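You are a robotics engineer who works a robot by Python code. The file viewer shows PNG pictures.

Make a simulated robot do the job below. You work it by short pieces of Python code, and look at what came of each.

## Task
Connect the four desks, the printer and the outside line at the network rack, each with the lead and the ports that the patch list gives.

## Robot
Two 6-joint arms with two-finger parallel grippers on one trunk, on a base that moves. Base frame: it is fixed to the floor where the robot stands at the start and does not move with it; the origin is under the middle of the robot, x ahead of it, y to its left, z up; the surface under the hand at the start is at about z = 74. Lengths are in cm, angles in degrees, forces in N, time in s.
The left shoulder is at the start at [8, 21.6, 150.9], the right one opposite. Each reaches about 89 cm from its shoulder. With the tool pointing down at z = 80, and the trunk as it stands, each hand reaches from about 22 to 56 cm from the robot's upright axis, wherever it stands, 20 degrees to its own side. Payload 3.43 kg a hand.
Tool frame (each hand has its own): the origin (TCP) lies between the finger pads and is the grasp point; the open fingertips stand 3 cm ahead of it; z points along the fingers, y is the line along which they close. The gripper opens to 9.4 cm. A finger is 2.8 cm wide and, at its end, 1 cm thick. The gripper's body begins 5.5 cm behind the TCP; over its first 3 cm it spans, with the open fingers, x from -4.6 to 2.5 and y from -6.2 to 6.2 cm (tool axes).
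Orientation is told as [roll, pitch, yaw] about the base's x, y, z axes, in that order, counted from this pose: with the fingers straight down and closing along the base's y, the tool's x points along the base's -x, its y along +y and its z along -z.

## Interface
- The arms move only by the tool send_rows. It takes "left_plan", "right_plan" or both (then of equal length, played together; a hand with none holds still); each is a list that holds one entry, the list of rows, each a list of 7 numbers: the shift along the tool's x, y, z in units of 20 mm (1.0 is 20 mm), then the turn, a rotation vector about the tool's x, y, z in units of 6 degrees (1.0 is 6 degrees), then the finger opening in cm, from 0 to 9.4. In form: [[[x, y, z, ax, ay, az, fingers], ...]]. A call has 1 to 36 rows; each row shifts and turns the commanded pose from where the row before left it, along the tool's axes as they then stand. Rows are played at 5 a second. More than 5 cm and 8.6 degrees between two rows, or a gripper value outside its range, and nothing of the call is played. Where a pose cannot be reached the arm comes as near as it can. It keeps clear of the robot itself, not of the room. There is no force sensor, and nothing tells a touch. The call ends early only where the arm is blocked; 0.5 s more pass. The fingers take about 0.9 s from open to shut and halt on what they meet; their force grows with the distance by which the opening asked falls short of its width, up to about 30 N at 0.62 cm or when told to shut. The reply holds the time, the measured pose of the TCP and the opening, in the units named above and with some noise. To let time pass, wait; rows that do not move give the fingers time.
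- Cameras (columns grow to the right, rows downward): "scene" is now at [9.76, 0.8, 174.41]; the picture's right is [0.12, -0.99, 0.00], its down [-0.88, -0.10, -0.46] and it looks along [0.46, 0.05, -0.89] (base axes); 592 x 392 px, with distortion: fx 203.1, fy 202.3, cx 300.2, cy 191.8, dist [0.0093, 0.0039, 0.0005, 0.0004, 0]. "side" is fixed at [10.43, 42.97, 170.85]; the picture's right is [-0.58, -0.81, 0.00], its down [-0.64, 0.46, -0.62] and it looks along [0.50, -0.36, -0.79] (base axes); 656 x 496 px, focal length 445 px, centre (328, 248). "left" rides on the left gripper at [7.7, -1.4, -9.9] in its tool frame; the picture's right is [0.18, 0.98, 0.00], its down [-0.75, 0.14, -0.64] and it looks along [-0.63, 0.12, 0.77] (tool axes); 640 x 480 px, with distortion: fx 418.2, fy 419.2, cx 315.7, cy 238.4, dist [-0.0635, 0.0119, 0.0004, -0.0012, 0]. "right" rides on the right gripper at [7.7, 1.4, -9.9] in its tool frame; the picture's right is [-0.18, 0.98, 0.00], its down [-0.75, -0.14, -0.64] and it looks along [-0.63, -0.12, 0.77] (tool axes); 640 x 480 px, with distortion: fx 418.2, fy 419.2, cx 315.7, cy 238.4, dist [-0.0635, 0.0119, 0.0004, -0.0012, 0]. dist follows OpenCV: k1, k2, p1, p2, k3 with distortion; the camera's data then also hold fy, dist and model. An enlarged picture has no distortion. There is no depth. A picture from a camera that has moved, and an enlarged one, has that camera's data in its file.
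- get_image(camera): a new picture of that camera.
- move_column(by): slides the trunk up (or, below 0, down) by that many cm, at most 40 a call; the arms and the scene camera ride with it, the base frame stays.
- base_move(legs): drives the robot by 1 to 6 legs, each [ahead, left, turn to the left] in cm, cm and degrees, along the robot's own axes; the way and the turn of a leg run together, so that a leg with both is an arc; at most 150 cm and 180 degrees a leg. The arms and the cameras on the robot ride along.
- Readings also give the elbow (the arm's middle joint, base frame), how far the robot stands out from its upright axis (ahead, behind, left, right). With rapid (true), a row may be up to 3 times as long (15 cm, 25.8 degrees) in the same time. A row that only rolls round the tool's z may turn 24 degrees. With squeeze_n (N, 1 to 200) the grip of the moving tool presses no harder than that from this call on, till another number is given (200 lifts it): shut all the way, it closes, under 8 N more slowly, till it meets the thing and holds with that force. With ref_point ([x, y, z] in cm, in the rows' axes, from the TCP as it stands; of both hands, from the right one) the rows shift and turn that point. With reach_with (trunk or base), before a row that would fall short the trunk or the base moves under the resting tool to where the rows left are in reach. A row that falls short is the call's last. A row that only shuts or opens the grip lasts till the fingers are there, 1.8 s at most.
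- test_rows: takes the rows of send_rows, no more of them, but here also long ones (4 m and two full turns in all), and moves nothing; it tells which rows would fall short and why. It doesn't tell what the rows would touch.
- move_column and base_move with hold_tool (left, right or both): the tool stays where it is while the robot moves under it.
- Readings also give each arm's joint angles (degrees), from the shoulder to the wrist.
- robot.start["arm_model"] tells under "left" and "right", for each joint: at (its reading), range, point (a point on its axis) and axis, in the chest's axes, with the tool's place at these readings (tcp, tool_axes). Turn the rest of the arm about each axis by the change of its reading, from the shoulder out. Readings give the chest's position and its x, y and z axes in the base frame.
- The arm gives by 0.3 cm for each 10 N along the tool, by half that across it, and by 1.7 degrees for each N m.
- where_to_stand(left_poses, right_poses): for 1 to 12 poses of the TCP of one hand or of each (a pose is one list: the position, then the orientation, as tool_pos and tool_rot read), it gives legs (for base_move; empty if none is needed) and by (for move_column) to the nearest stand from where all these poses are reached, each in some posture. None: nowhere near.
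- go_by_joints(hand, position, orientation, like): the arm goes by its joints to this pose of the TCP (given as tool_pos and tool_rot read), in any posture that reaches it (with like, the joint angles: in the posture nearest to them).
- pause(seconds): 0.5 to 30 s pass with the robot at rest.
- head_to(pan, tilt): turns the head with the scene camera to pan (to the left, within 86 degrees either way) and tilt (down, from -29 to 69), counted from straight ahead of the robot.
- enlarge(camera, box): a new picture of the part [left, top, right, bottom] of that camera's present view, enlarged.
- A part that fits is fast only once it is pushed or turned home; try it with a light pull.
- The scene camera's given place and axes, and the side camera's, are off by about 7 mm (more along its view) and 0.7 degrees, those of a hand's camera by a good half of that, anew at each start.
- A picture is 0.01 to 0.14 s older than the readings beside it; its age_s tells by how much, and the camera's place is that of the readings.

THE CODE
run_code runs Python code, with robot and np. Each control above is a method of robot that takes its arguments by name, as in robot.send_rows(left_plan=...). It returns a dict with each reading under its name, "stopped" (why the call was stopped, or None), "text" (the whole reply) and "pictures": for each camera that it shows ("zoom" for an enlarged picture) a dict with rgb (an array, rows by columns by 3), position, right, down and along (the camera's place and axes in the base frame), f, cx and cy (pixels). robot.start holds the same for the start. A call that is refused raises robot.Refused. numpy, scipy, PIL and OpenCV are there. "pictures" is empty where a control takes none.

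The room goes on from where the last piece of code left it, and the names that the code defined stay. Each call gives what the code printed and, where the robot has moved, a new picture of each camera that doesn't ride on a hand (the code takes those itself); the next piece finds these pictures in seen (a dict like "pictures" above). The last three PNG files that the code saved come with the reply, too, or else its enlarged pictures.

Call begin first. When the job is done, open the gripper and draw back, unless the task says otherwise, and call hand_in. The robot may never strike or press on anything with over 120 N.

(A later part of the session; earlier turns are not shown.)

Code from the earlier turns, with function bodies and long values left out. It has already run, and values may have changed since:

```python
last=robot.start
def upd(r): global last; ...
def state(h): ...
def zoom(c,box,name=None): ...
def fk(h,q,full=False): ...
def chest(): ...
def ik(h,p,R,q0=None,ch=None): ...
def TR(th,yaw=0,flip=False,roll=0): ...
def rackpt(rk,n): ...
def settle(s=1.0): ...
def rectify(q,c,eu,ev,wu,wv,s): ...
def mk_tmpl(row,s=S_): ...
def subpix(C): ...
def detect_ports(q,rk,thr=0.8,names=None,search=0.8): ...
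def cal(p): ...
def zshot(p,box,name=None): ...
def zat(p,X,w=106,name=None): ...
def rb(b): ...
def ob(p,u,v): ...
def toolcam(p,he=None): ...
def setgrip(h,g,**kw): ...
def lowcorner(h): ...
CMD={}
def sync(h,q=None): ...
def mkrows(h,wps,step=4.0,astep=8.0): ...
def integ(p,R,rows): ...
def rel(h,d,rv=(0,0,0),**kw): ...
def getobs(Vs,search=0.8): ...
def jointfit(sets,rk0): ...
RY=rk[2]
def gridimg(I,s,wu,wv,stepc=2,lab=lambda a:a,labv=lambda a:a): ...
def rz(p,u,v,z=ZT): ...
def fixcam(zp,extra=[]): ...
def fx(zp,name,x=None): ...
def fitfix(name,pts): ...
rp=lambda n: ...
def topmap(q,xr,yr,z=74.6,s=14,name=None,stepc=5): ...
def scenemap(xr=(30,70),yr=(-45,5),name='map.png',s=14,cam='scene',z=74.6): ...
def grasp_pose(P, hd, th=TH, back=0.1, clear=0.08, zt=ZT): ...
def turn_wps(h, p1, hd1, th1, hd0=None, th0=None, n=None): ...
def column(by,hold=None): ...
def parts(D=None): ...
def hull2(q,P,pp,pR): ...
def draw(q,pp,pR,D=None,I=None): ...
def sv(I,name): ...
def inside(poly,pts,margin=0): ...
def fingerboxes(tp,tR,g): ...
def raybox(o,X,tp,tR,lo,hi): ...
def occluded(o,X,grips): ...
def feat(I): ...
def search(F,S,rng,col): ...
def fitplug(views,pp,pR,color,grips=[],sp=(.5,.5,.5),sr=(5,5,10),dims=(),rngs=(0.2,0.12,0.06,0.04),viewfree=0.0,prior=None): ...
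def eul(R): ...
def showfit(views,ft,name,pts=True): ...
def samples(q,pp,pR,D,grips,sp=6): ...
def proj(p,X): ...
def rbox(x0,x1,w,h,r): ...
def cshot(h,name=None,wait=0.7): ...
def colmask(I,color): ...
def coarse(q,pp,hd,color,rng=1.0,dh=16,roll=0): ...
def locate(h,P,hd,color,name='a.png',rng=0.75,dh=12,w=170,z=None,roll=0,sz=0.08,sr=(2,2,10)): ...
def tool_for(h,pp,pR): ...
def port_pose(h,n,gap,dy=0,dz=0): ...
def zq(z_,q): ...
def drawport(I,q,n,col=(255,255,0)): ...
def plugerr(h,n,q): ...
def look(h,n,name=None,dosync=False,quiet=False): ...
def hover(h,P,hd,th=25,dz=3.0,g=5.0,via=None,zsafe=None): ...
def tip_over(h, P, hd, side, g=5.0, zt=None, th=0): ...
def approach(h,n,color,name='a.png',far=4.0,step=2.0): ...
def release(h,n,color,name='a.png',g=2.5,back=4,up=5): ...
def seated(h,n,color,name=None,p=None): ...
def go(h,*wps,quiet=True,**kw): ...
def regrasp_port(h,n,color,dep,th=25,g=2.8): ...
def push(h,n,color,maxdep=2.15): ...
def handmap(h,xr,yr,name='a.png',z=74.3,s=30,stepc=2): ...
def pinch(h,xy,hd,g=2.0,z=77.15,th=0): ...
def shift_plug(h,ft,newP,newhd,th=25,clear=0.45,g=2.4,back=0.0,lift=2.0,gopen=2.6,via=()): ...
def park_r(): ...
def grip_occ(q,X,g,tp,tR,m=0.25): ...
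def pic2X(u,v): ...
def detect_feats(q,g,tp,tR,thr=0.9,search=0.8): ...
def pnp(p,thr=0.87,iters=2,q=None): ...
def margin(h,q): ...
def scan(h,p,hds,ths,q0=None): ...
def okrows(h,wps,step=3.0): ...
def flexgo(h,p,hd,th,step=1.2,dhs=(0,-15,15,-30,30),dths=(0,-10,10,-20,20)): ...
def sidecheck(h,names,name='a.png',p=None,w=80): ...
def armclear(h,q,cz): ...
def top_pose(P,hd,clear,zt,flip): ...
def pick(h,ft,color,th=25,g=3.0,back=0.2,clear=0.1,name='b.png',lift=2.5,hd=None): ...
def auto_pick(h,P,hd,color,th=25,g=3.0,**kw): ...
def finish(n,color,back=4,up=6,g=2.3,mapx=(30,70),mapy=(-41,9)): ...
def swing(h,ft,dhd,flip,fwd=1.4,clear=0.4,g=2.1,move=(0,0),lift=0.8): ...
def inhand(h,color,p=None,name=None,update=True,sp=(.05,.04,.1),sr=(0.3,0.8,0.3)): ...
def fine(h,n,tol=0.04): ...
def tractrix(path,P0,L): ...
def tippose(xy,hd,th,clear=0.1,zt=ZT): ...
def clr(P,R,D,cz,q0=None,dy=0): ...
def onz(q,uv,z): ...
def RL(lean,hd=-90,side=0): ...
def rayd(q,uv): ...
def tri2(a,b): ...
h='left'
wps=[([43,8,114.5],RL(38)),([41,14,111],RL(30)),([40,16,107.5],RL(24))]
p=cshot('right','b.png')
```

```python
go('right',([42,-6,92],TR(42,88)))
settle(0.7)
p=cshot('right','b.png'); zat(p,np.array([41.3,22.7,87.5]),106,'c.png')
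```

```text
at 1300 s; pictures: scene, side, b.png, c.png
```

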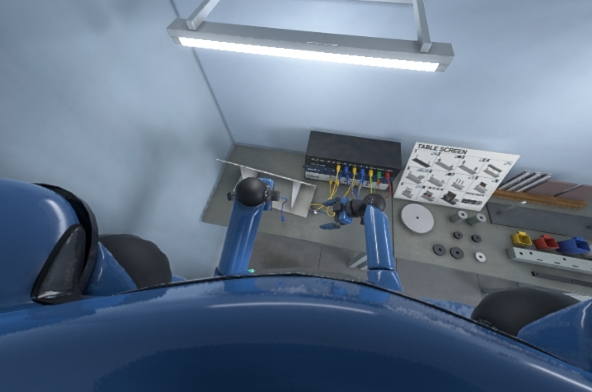

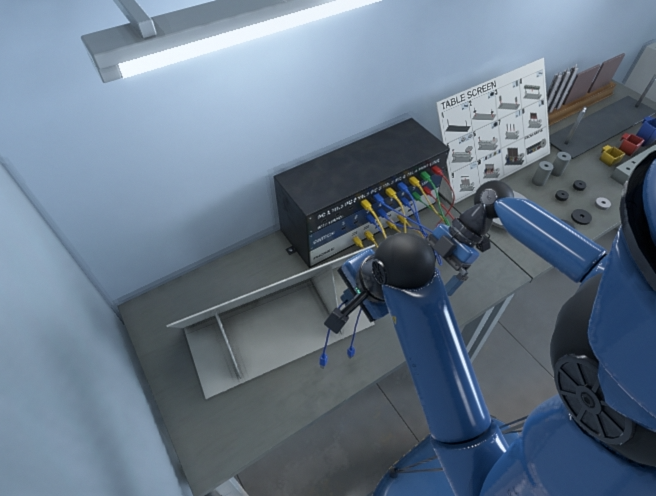

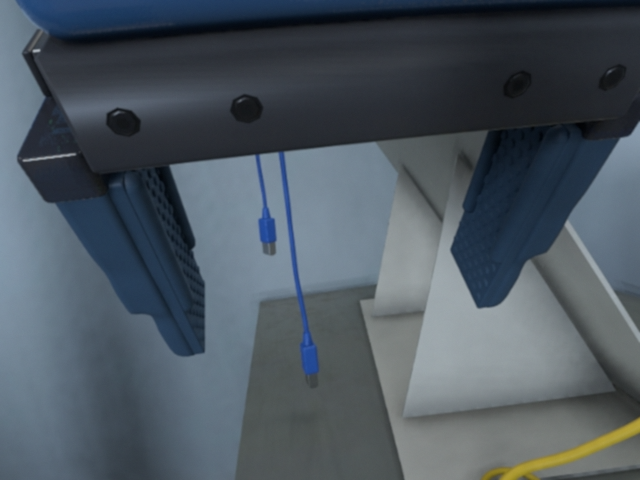

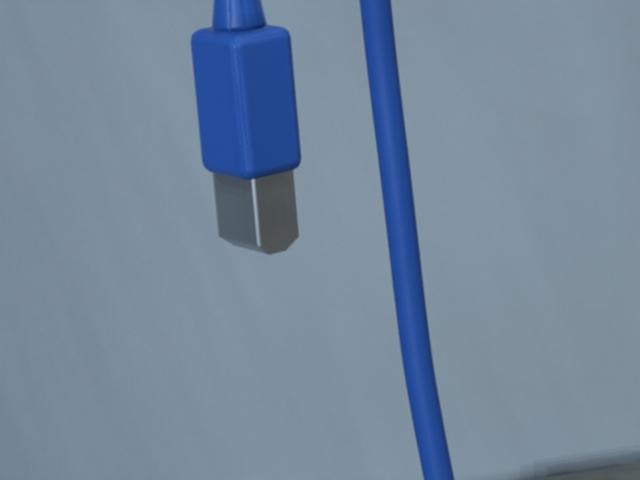

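```python
go('right',([42,-24,88],TR(35,85)))
wps=[([45,23,106],RL(20)),([45,23,104.3],RL(18))]
go(h,*wps,step=0.8); settle(1.2)
go(h,([43.5,22.5,102.8],RL(16)),([40.5,21.5,100],RL(14)),step=0.5); settle(0.7)
zoom('side',[270,310,400,420],'a.png'); cshot('right','b.png')
```

```text
at 1316 s; pictures: scene, side, a.png, b.png
```

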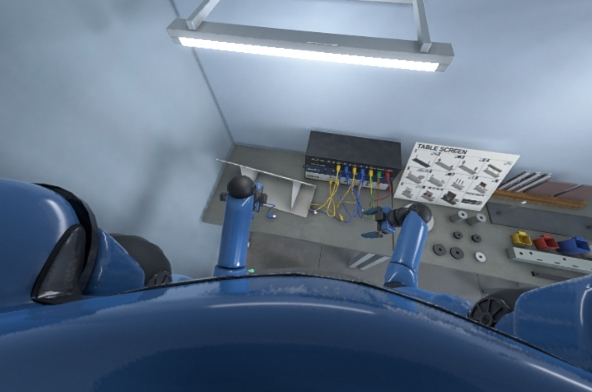

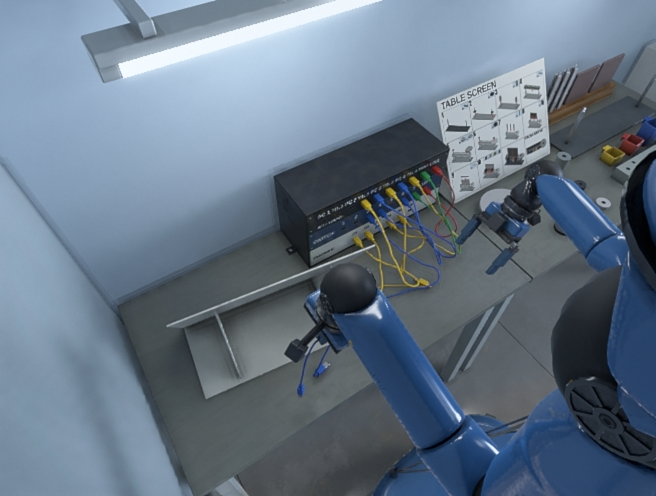

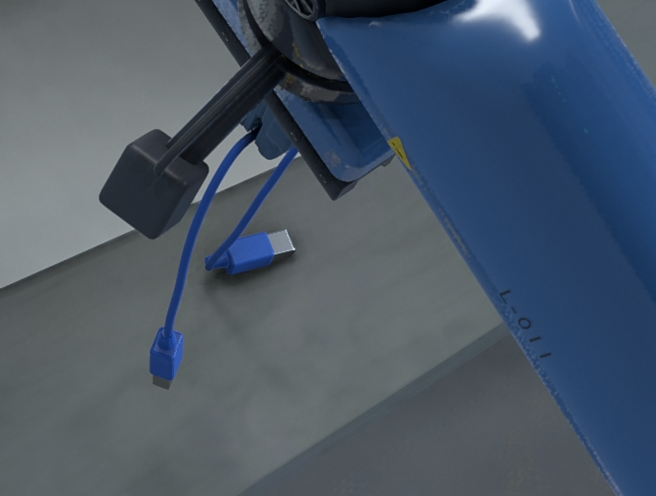

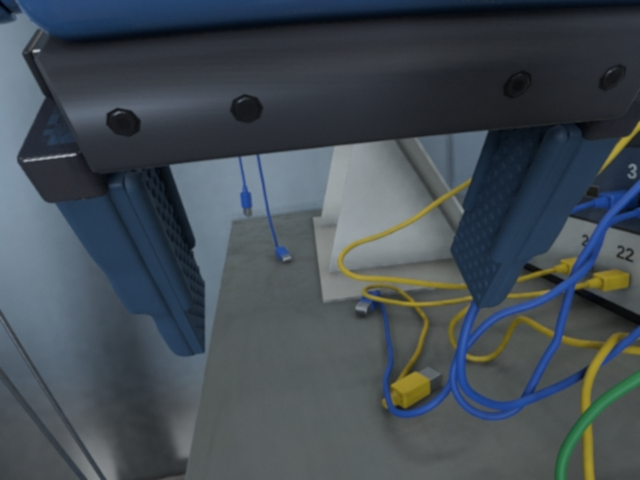

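```python
p=cshot('right'); q=cal(p)
X=onz(fx(robot.get_image(camera='side')['pictures']['side'],'side'),(270+272*130/656*1.0,310+248*110/496),74.7); print(X)
zat(p,X+[0,1,0],106,'c.png'); zoom('side',[305,352,341,382],'a.png')
```

```text
[44.82 19.37 74.7 ]
at 1317 s; pictures: scene, side, c.png, a.png
```

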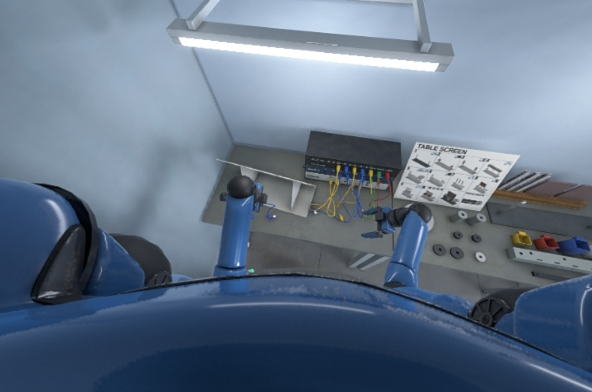

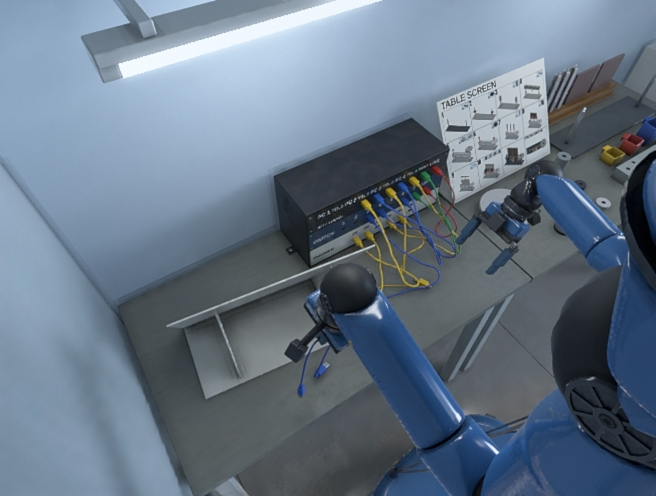

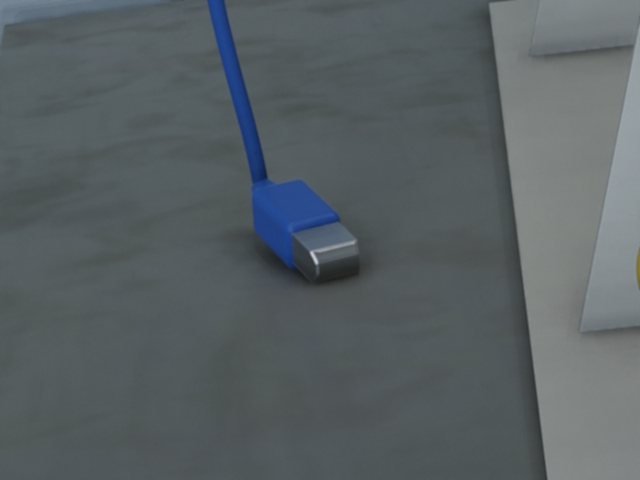

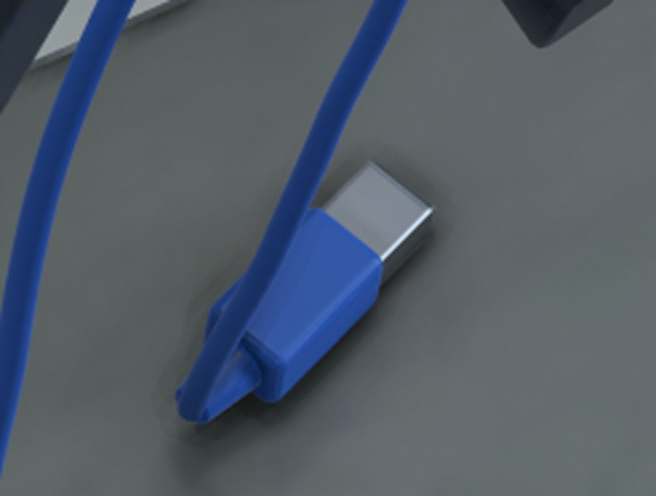

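```python
go('right',([42,-34,88],TR(35,85)))
go(h,([37,14,98],RL(14)),([37,6,97.5],RL(14)),([41,0,97],RL(14)),step=0.9); settle(1.2)
zoom('side',[300,280,450,400],'a.png'); p=cshot('right','b.png'); zat(p,np.array([42,11,75]),106,'c.png')
```

```text
at 1327 s; pictures: scene, side, a.png, b.png, c.png
```

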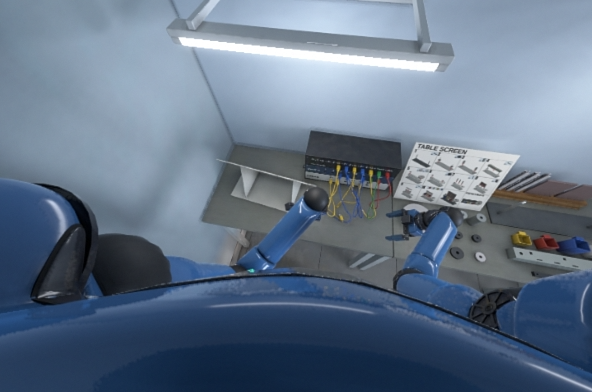

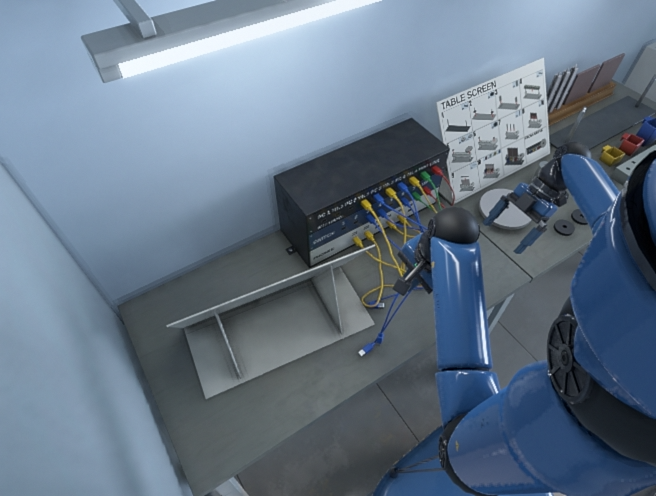

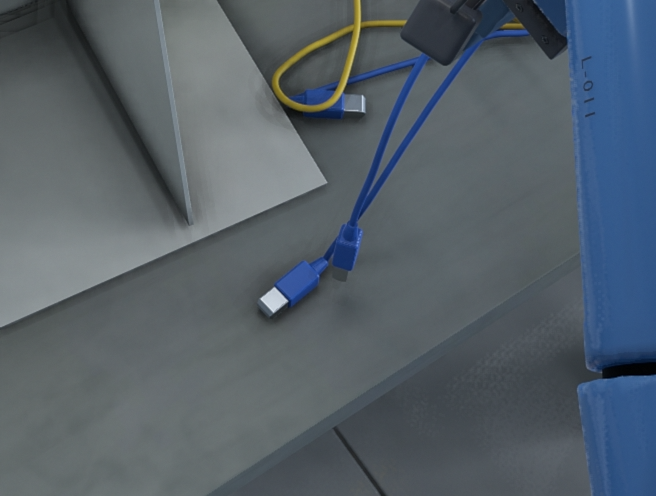

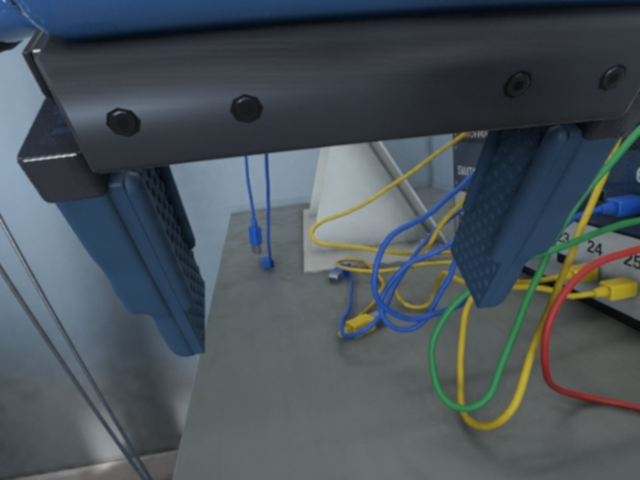

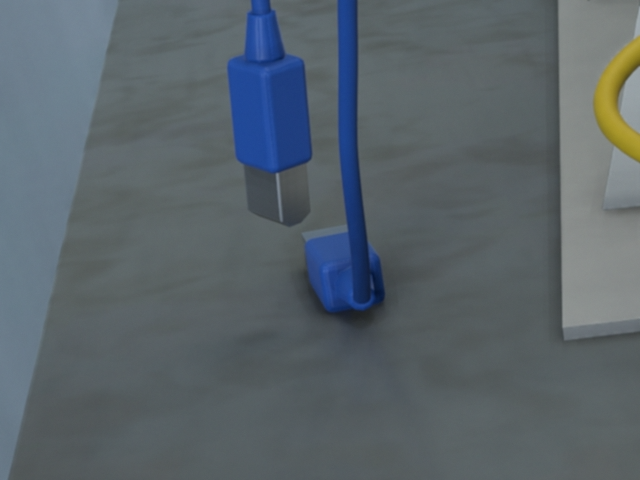

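```python
go(h,([42.5,-0.5,96.5],RL(12)),([42.5,-0.5,94.3],RL(10)),step=0.6); settle(0.8)
go(h,([41,-2.5,92.3],RL(8)),([39,-5,89.5],RL(6)),step=0.5); settle(0.6)
zoom('side',[300,280,450,400],'a.png'); p=cshot('right','b.png'); zat(p,np.array([40,6,75]),106,'c.png')
```

```text
at 1335 s; pictures: scene, side, a.png, b.png, c.png
```

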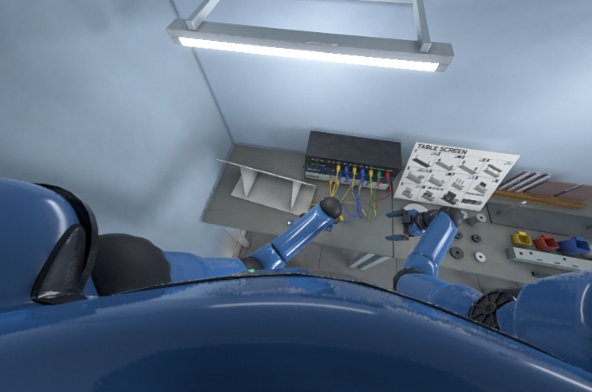

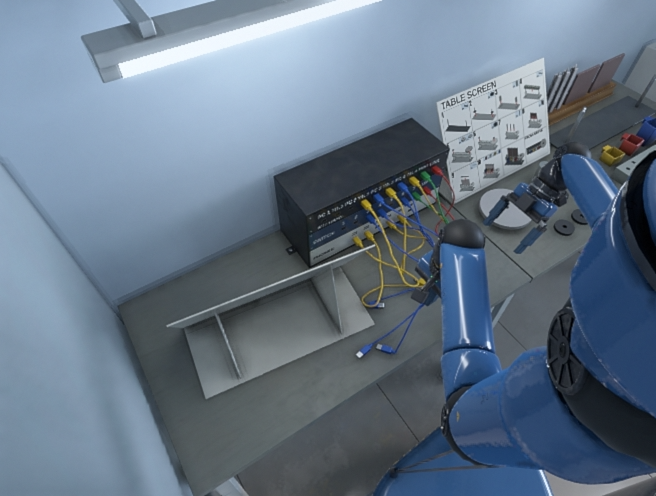

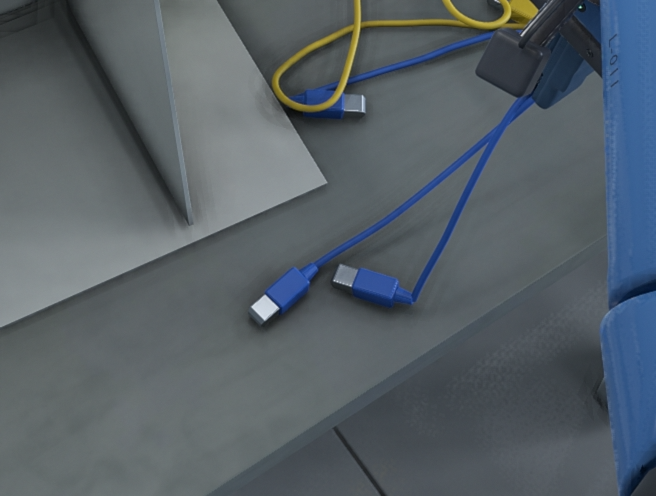

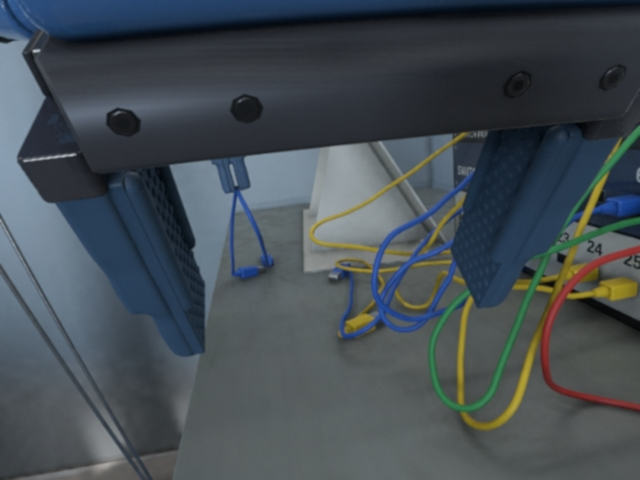

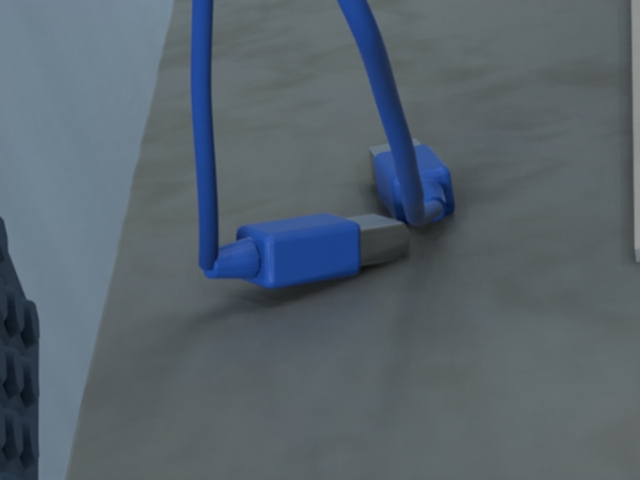

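```python
go(h,([40,-9,85],RL(4)),([40,-13,80.5],RL(2)),([39.5,-14.5,77.5],RL(0)),step=0.8); settle(0.5)
setgrip(h,2.0); go(h,([39.3,-14,82],RL(0)),step=1.2)
go(h,([38,-5,92],RL(8,-80)),([38,15,98],RL(12,-50)),([38,36,102],TR(15,0)),g=3)
scenemap((30,70),(-30,20),name='a.png',s=16)
```

```text
Traceback (most recent call last):
  File "code167", line 2, in <module>
    setgrip(h,2.0); go(h,([39.3,-14,82],RL(0)),step=1.2)
                    ~~^^^^^^^^^^^^^^^^^^^^^^^^^^^^^^^^^^
  File "code43", line 52, in go
    return _go(h,*wps,quiet=quiet,**kw)
  File "code21", line 24, in go
    if 'every row is in reach' not in t: raise Short(t)
                                         ^^^^^^^^^^^^^^
Short: left hand would fall short: row 1, 2, 3, 4 (row 1: joint 3 at its end (1 is at the shoulder); short by 0.5 cm and 0.0 degrees; another posture of the arm reaches the last pose; with reach_with the robot looks for a place from which the rows are in reach)
at 1342 s; pictures: scene, side
```

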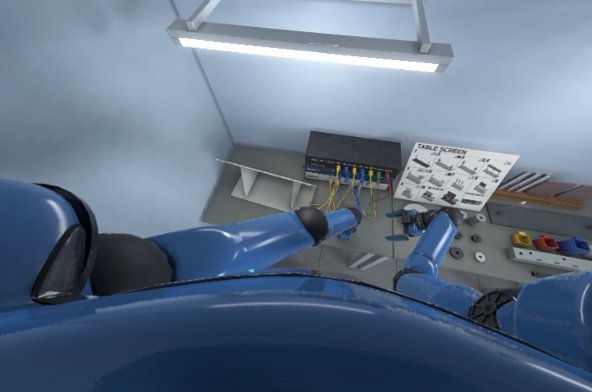

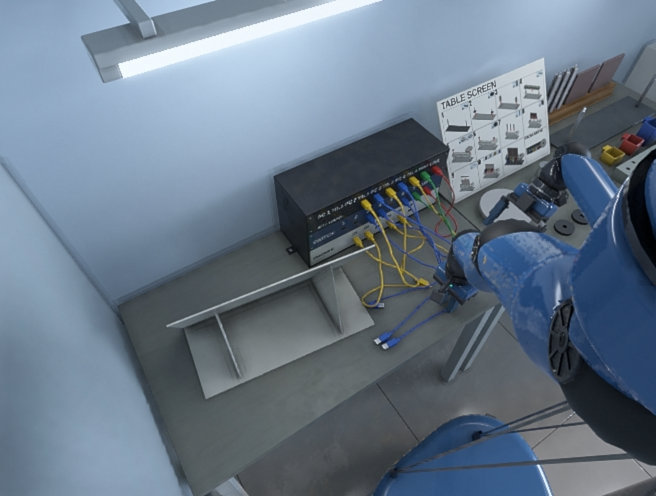

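```python
settle(0.5); print(state(h),CMD[h][0],last['chest position'],last['trunk travel left (down, up)'])
for d in ([0,0,4],[-1,1,4],[-1,2,3],[0,0,1]):
    rows,_,_=mkrows(h,[(CMD[h][0]+d,RL(0))],4,8)
    print(d,robot.test_rows(left_plan=[rows])['text'])
cshot(h,'a.png')
```

```text
left: [39.66, -14.24, 77.69] [0.0, -0.1, -90.2] g=2.02 j=[-48.7, 41.3, 0.0, 6.0, 0.0, -47.1, -41.6] [ 39.5 -14.5  77.5] [0.21, -0.12, 147.39] [-80.5, 3.5]
[0, 0, 4] left hand would fall short: row 1 (row 1: joint 3 at its end (1 is at the shoulder); short by 3.2 cm and 0.0 degrees; another posture of the arm reaches the last pose; with reach_with the robot looks for a place from which the rows are in reach)
[-1, 1, 4] left hand would fall short: row 1, 2 (row 1: joint 3 at its end (1 is at the shoulder); short by 1.6 cm and 0.0 degrees; another posture of the arm reaches the last pose; with reach_with the robot looks for a place from which the rows are in reach)
[-1, 2, 3] left hand would fall short: row 1 (row 1: joint 3 at its end (1 is at the shoulder); short by 3.3 cm and 0.0 degrees; another posture of the arm reaches the last pose; with reach_with the robot looks for a place from which the rows are in reach)
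[0, 0, 1] every row is in reach
at 1343 s; pictures: scene, side, a.png
```

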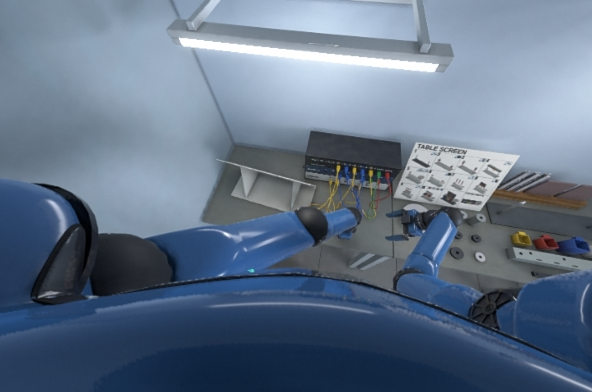

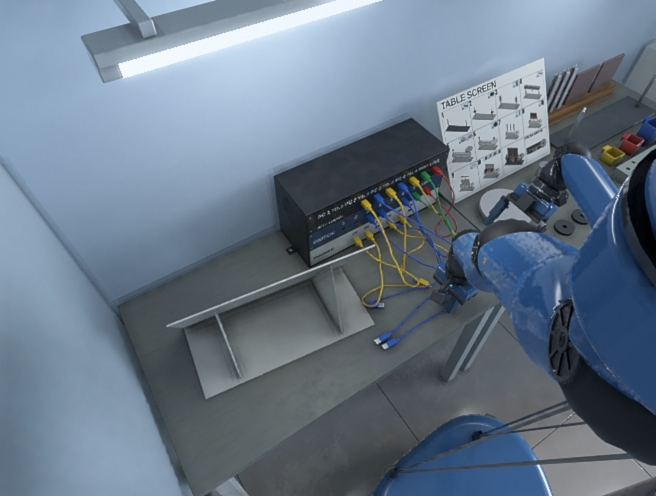

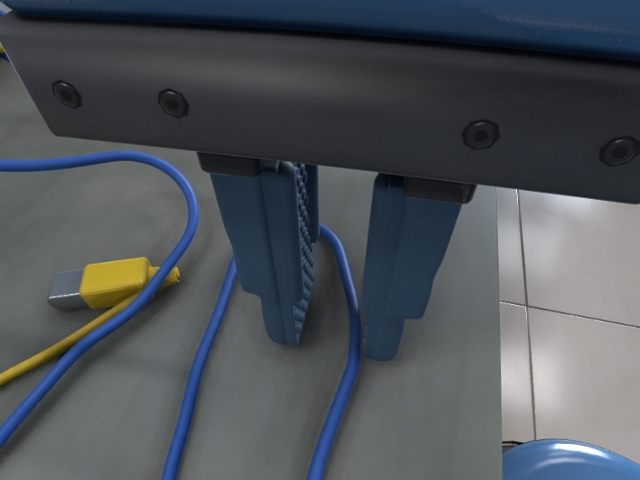

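```python
column(3.3)
qg,e=ik('left',np.array([38.5,-11,88.]),RL(4),q0=[-46,20,0,60,0,-80,-44]); print(np.round(qg,1),e)
qa=np.array(last['left_joint angles']); c,C=chest()
for t in np.linspace(0,1,9): print(np.round(C@fk('left',qa+t*(qg-qa))[0]+c,1),end=' ')
rows,_,_=mkrows(h,[(CMD[h][0]+[-0.5,1,5],RL(0))],0.5,8)
print(robot.test_rows(left_plan=[rows])['text'])
print(last['left_tool_rot'])
```

```text
[0.21, -0.19, 150.66]
left: [39.58, -14.13, 80.97] [0.0, -0.1, -90.2] g=2.02 j=[-48.7, 41.2, 0.0, 6.1, 0.1, -47.2, -41.6]
right: [41.91, -33.96, 91.27] [0.3, -35.2, 85.0] g=9.4 j=[36.4, 9.4, 0.0, 73.7, 29.9, -101.7, -120.1]
[-48.3  14.2   0.   68.   -3.  -79.5 -41.3] 1.0633142982441306e-11
[ 39.5 -14.3  81.1] [ 39.9 -14.5  81.2] [ 40.1 -14.5  81.6] [ 40.2 -14.3  82.1] [ 40.2 -14.   82.9] [ 40.  -13.5  83.9] [ 39.6 -12.8  85.1] [ 39.1 -12.   86.5] [ 38.5 -11.   88. ] left hand would fall short: row 2, 3, 4, 5, 6, 7, 8, 9, 10, 11 (row 2: joint 3 at its end (1 is at the shoulder); short by 0.6 cm and 0.0 degrees; another posture of the arm reaches the last pose; with reach_with the robot looks for a place from which the rows are in reach)
[0.0, -0.1, -90.2]
at 1345 s; pictures: scene, side
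```

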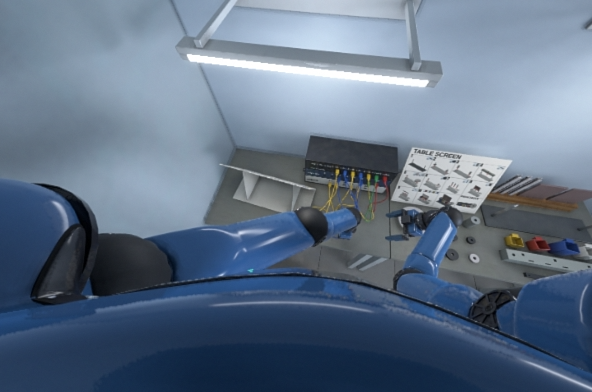

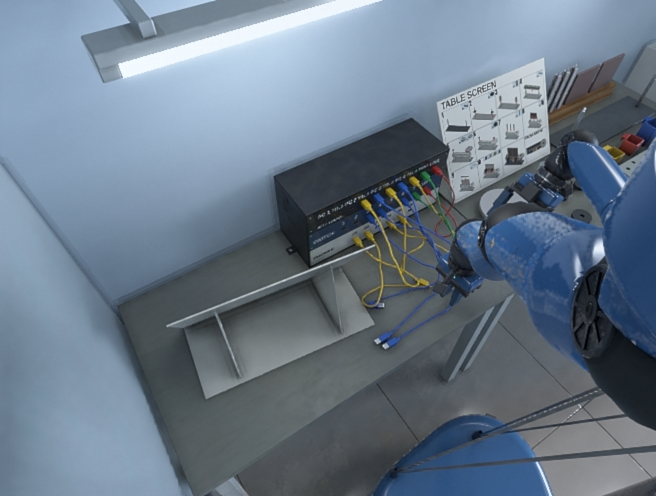

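```python
r=upd(robot.go_by_joints(hand='left',position=[38.5,-11,88.],orientation=[4.0,0,-90],like=[float(v) for v in qg])); print(r['stopped'])
settle(0.5); sync('left'); print(state('left'))
go(h,([38,-3,96],RL(8,-80)),([38,15,104],RL(14,-50)),([38,36,111],TR(20,0)),g=3)
go('right',*turn_wps('right',[42,-44,109],0,15),g=6)
column(-9.3)
scenemap((30,70),(-30,20),name='a.png',s=16)
```

```text
None
left: [38.53, -11.02, 87.95] [3.7, -0.2, -90.0] g=2.02 j=[-48.2, 14.3, 0.0, 68.0, -2.7, -79.7, -41.5]
[0.21, -0.14, 141.65]
left: [37.88, 35.87, 101.94] [0.4, -20.0, -0.2] g=3.03 j=[32.0, -7.1, 0.0, 133.8, 10.9, -109.1, -27.1]
right: [42.04, -44.1, 99.66] [-0.1, -14.9, 0.1] g=5.99 j=[38.3, 5.7, 0.0, 116.1, 9.7, -109.7, -34.0]
at 1356 s; pictures: scene, side, a.png
```

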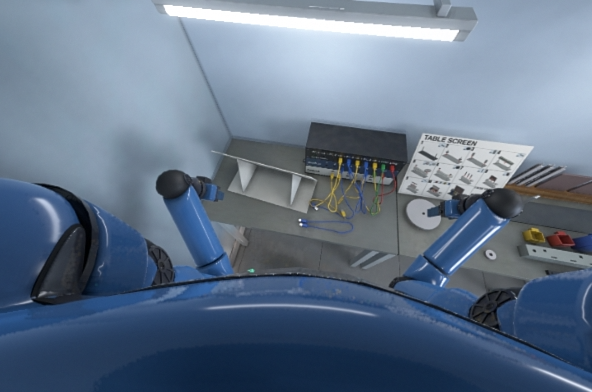

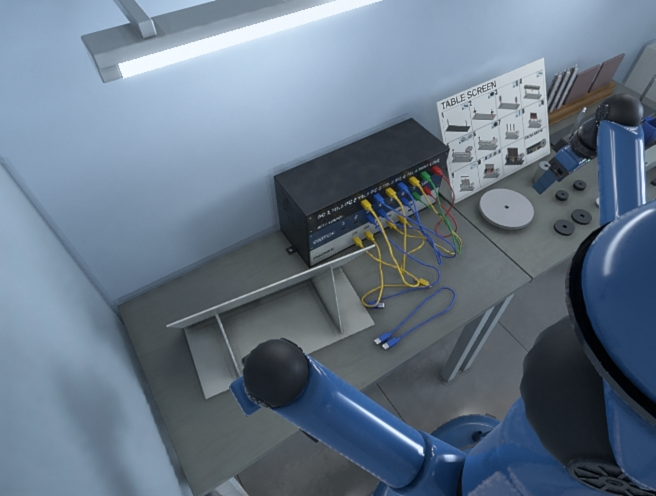

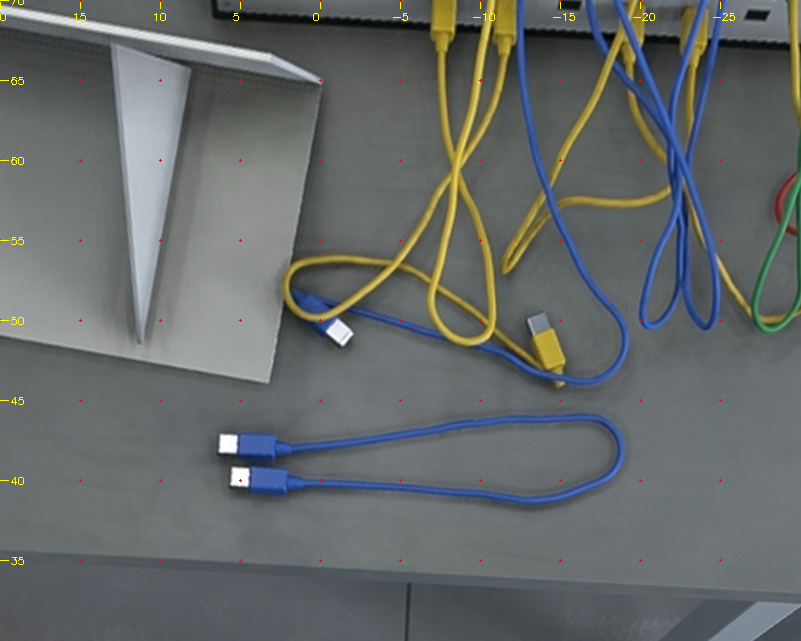

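```python
h='right'
go(h,*turn_wps(h,[42.8,-12,90],95,5),([42.8,-4.5,82],TR(0,95)),g=3)
handmap(h,(36,50),(-8,8),name='a.png',s=40,stepc=1,z=74.3)
```

```text
at 1361 s; pictures: scene, side, a.png
```

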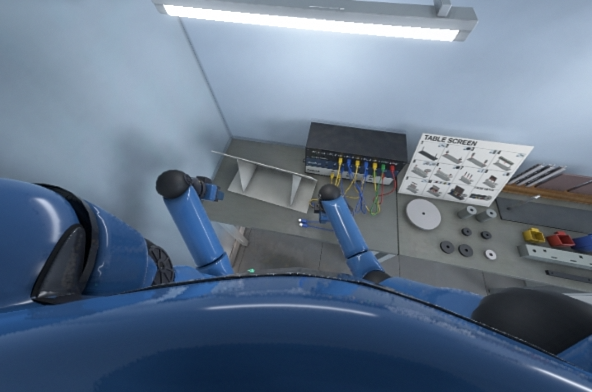

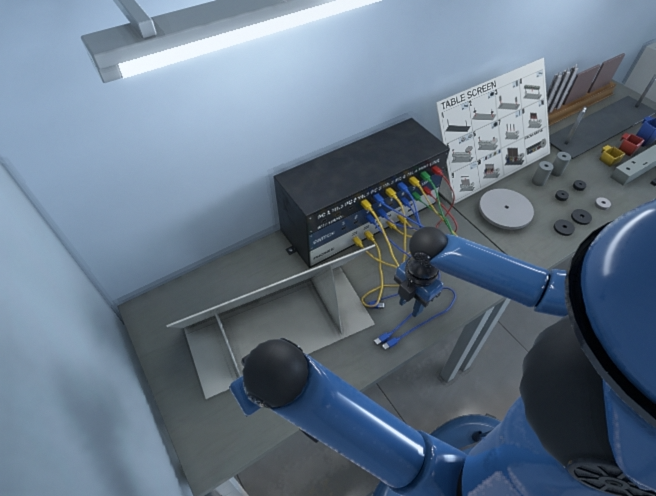

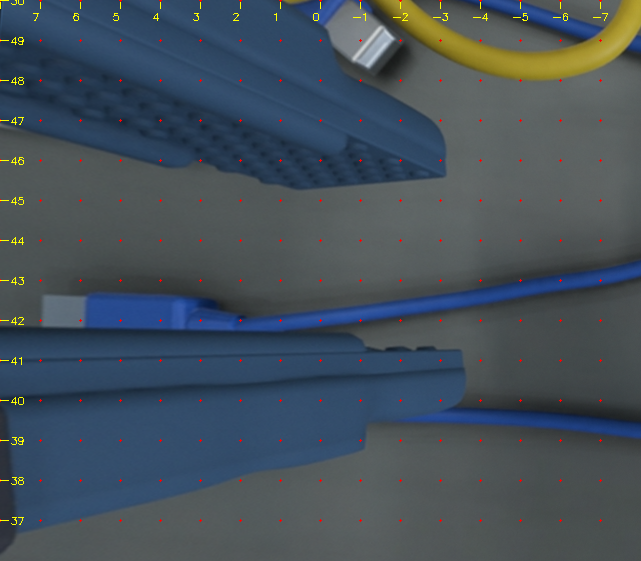

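```python
w=pinch(h,(42.75,-4.3),99,g=1.8)
go(h,([43.2,-4.6,77.6],TR(0,99)),([43.8,-10,77.6],TR(0,92)),([43.8,-10,77.25],TR(0,92)),step=0.8)
setgrip(h,1.8); go(h,([43.5,-10,82],None),step=1.5)
hover(h,np.array([43.0,-0.6]),95,25,zsafe=84)
cshot(h,'a.png')
ft=locate(h,np.array([43.0,-0.6]),95,'blue',sr=(15,3,10),name='c.png',rng=1.2)
```

```text
right: [43.07, -4.25, 77.37] [-0.1, 0.0, 98.7] g=1.78 j=[-26.6, 6.7, 0.0, 75.0, 0.1, -81.5, -72.0] err [0.32 0.05 0.22] 0.3
width 0.32
plug [42.78 -0.29 74.57] [ -0.58   0.75 110.8 ] [96] 1.0
at 1371 s; pictures: scene, side, a.png, c.png
```

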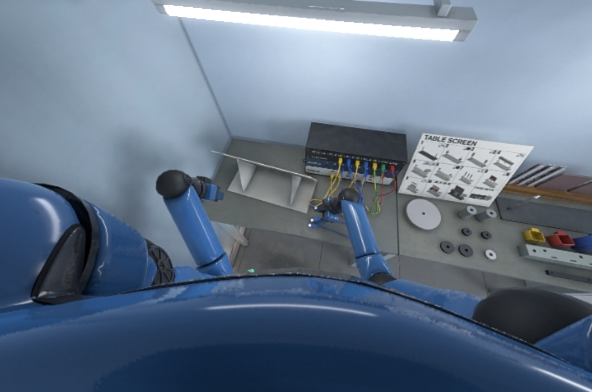

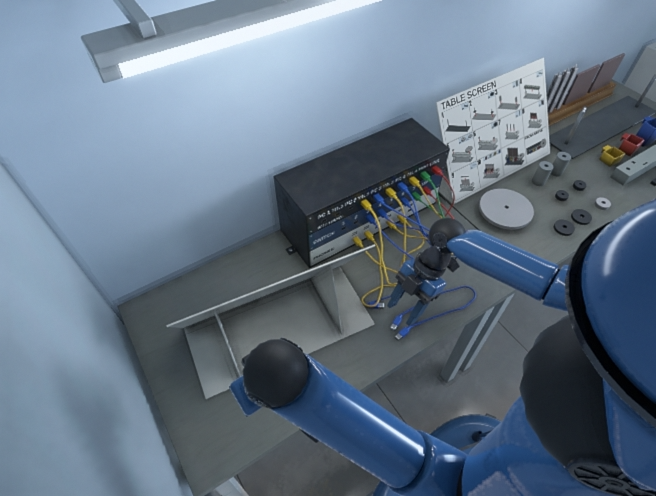

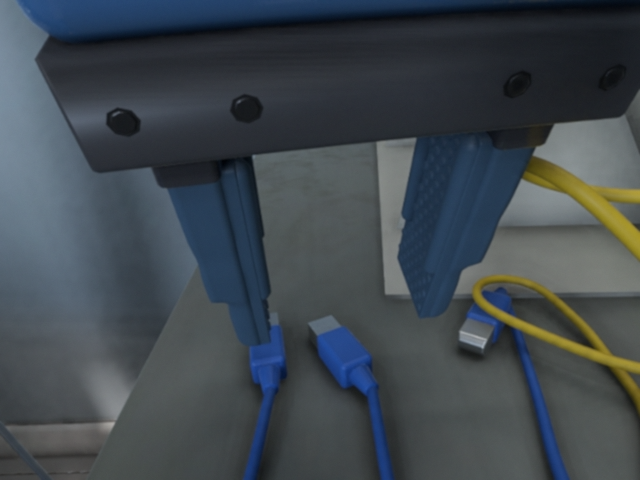

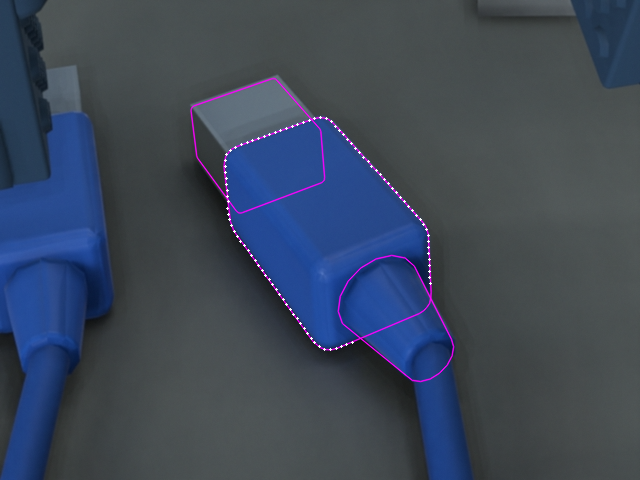

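```python
pick(h,ft,'blue',th=25,g=2.1)
for gap,dy,dz in ((14,-3,2),(10,-2,2),(7,-1,1),(4,0,0),(1.3,0,0),(-1.2,0,0)):
    p,R=port_pose(h,'S1',gap,dy,dz); q,e=ik(h,p,R); print(gap,p,np.round(q),round(e,2),armclear(h,q,last['chest position'][2]))
```

```text
pre-grasp [-1.38  0.01  3.77] [-0.07 -0.07  0.34] ahead of corner 0.3 below 0.71 [97] 0.97
width 1.3 1.3
inhand [-1.41  0.04  3.77] [ 0.08  0.43 -0.12] moved [0.03 0.01 0.02] free pitch 1.1 [59] 0.86
14 [50.26 -5.69 88.79] [-26.   2.   0.  97. -13. -78.  30.] 0.0 {'el': array([ 12.68, -19.24, 105.58]), 'upper': np.float64(44.5), 'fore': np.float64(14.3), 'wrist': np.float64(9.7), 'grip': np.float64(3.4)}
10 [54.31 -4.92 88.79] [-25.   9.   0.  89. -12. -76.  29.] 0.0 {'el': array([ 16.33, -17.72, 106.38]), 'upper': np.float64(40.7), 'fore': np.float64(11.3), 'wrist': np.float64(7.2), 'grip': np.float64(0.8)}
7 [57.36 -4.1  87.79] [-24.  14.   0.  81. -12. -72.  29.] 0.0 {'el': array([ 19.23, -16.54, 107.35]), 'upper': np.float64(37.8), 'fore': np.float64(8.9), 'wrist': np.float64(5.8), 'grip': np.float64(2.5)}
4 [60.41 -3.27 86.79] [-23.  20.   0.  71. -12. -68.  29.] 0.0 {'el': array([ 22.31, -15.35, 108.72]), 'upper': np.float64(34.9), 'fore': np.float64(7.2), 'wrist': np.float64(5.3), 'grip': np.float64(0.4)}
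1.3 [63.11 -3.42 86.79] [-22.  24.   0.  64. -12. -65.  28.] 0.0 {'el': array([ 24.86, -14.73, 110.09]), 'upper': np.float64(32.9), 'fore': np.float64(7.8), 'wrist': np.float64(6.6), 'grip': np.float64(1.8)}
-1.2 [65.6  -3.57 86.79] [-21.  29.   0.  56. -12. -62.  27.] 0.0 {'el': array([ 27.39, -14.16, 111.71]), 'upper': np.float64(31.2), 'fore': np.float64(8.9), 'wrist': np.float64(8.3), 'grip': np.float64(1.4)}
at 1377 s; pictures: scene, side, b.png
```

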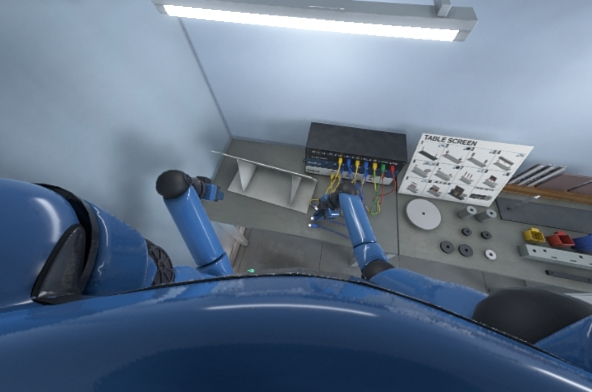

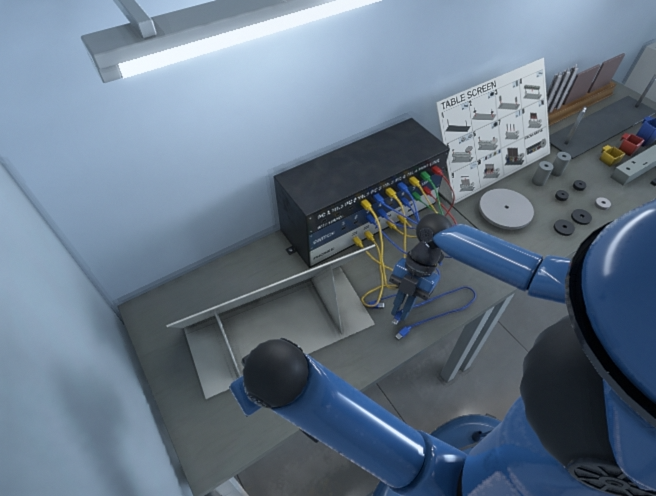

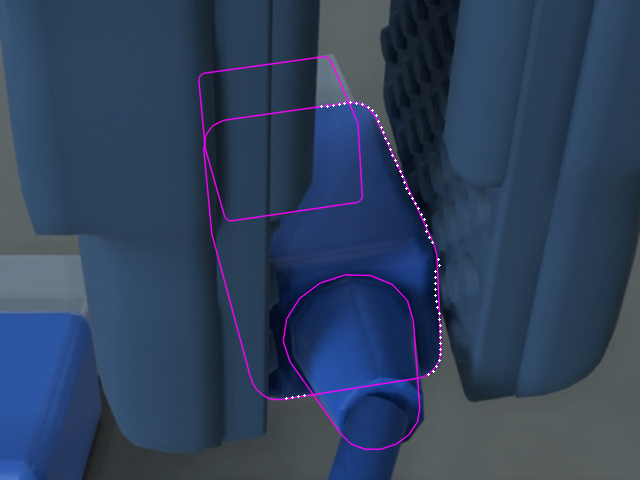

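```python
A0,A1=np.array([65.3,0.1,74]),np.array([51.2,2.3,100.2]); B0_,B1_=np.array([71.9,41.6,74]),np.array([57.8,43.8,100.2])
BD=np.array([A0+(A1-A0)*s+(B0_-A0)*t for s in np.linspace(0,1,100) for t in np.r_[0,0.005,0.01,0.02,np.linspace(0.03,1,40)]])
def gclear(h,p,R):
    L=(BD-p)@R; sg=1.4 if h=='right' else -1.4
    boxes={'rail':([-2.6,-6.2,-8.5],[2.6,6.2,-5]),'body':([-4.6,-5.2,-11],[2.6,5.2,-6]),'cam':([6.6,sg-2,-13.4],[10.7,sg+2,-9.6]),'strut':([2.6,min(0,sg)-1,-14],[8,max(0,sg)+1,-10.5]),'fing':([-1.4,-3.2,-5],[1.4,3.2,3]),'wrist':([-4.6,-4.6,-25],[4.6,4.6,-11])}
    return {k:round(float(np.linalg.norm(np.maximum(np.maximum(np.array(a)-L,L-np.array(b)),0),axis=1).min()),1) for k,(a,b) in boxes.items()}
for gap,dy,dz in ((14,-6,8),(9,-4.5,7),(5,-3.5,6),(2.2,-2.5,4),(1.6,-1,2),(1.3,0,0),(0.3,0,0),(-1.2,0,0),(-1.9,0,0)):
    p,R=port_pose(h,'S1',gap,dy,dz); print(gap,dy,dz,np.round(p,1),gclear(h,p,R))
print('P21 ref',gclear(h,*port_pose(h,'P21',1.3)))
```

```text
14 -6 8 [50.1 -8.7 94.8] {'rail': 4.8, 'body': 6.0, 'cam': 13.1, 'strut': 11.7, 'fing': 7.7, 'wrist': 9.0}
9 -4.5 7 [55.2 -7.5 93.8] {'rail': 3.2, 'body': 4.2, 'cam': 8.3, 'strut': 7.8, 'fing': 5.8, 'wrist': 5.9}
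5 -3.5 6 [59.2 -6.7 92.8] {'rail': 2.6, 'body': 3.5, 'cam': 5.5, 'strut': 6.1, 'fing': 5.3, 'wrist': 4.0}
2.2 -2.5 4 [62.1 -5.9 90.8] {'rail': 3.3, 'body': 3.7, 'cam': 4.0, 'strut': 5.0, 'fing': 5.3, 'wrist': 3.2}
1.6 -1 2 [62.8 -4.4 88.8] {'rail': 2.6, 'body': 2.8, 'cam': 2.6, 'strut': 3.4, 'fing': 4.0, 'wrist': 1.6}
1.3 0 0 [63.1 -3.4 86.8] {'rail': 1.9, 'body': 2.0, 'cam': 2.1, 'strut': 2.3, 'fing': 2.9, 'wrist': 0.4}
0.3 0 0 [64.1 -3.5 86.8] {'rail': 2.7, 'body': 2.9, 'cam': 1.5, 'strut': 2.3, 'fing': 3.8, 'wrist': 1.2}
-1.2 0 0 [65.6 -3.6 86.8] {'rail': 4.0, 'body': 4.2, 'cam': 1.2, 'strut': 2.3, 'fing': 5.0, 'wrist': 2.5}
-1.9 0 0 [66.3 -3.6 86.8] {'rail': 4.6, 'body': 4.8, 'cam': 1.2, 'strut': 2.3, 'fing': 5.7, 'wrist': 3.1}
P21 ref {'rail': 1.8, 'body': 2.8, 'cam': 6.8, 'strut': 5.9, 'fing': 4.4, 'wrist': 3.7}
at 1377 s; pictures: none, as the robot has not moved
```

```python
go(h,([42,-5,88],None),step=2)
go(h,*turn_wps(h,port_pose(h,'S1',16,-7,8)[0],RY,25),step=2.5)
go(h,*[port_pose(h,'S1',*a) for a in ((9,-4.3,7),(5,-3.2,6),(2.2,-2.2,4))],step=1.5)
inhand(h,'blue'); look(h,'S1',dosync=True)
go(h,*[port_pose(h,'S1',*a) for a in ((1.5,-1,2),(1.1,0,0))],step=0.8)
zoom('side',[330,170,440,280],'a.png'); zoom('scene',[290,140,370,210],'b.png'); look(h,'S1',name='c.png',dosync=True)
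```

```text
inhand [-1.41  0.04  3.75] [0.01 0.21 0.22] moved [-0.01  0.01  0.01] free pitch -0.3 [60] 0.85
tip [-2.11 -2.14  4.15] [ 0.22 -0.28  0.38] true-cmd [0.1  0.02 0.13] n (4, 16) 0.05
tip [-1.06 -0.12 -0.02] [-0.19 -0.46  0.06] true-cmd [ 0.01 -0.11 -0.06] n (2, 10) 0.07
at 1389 s; pictures: scene, side, a.png, b.png, c.png
```

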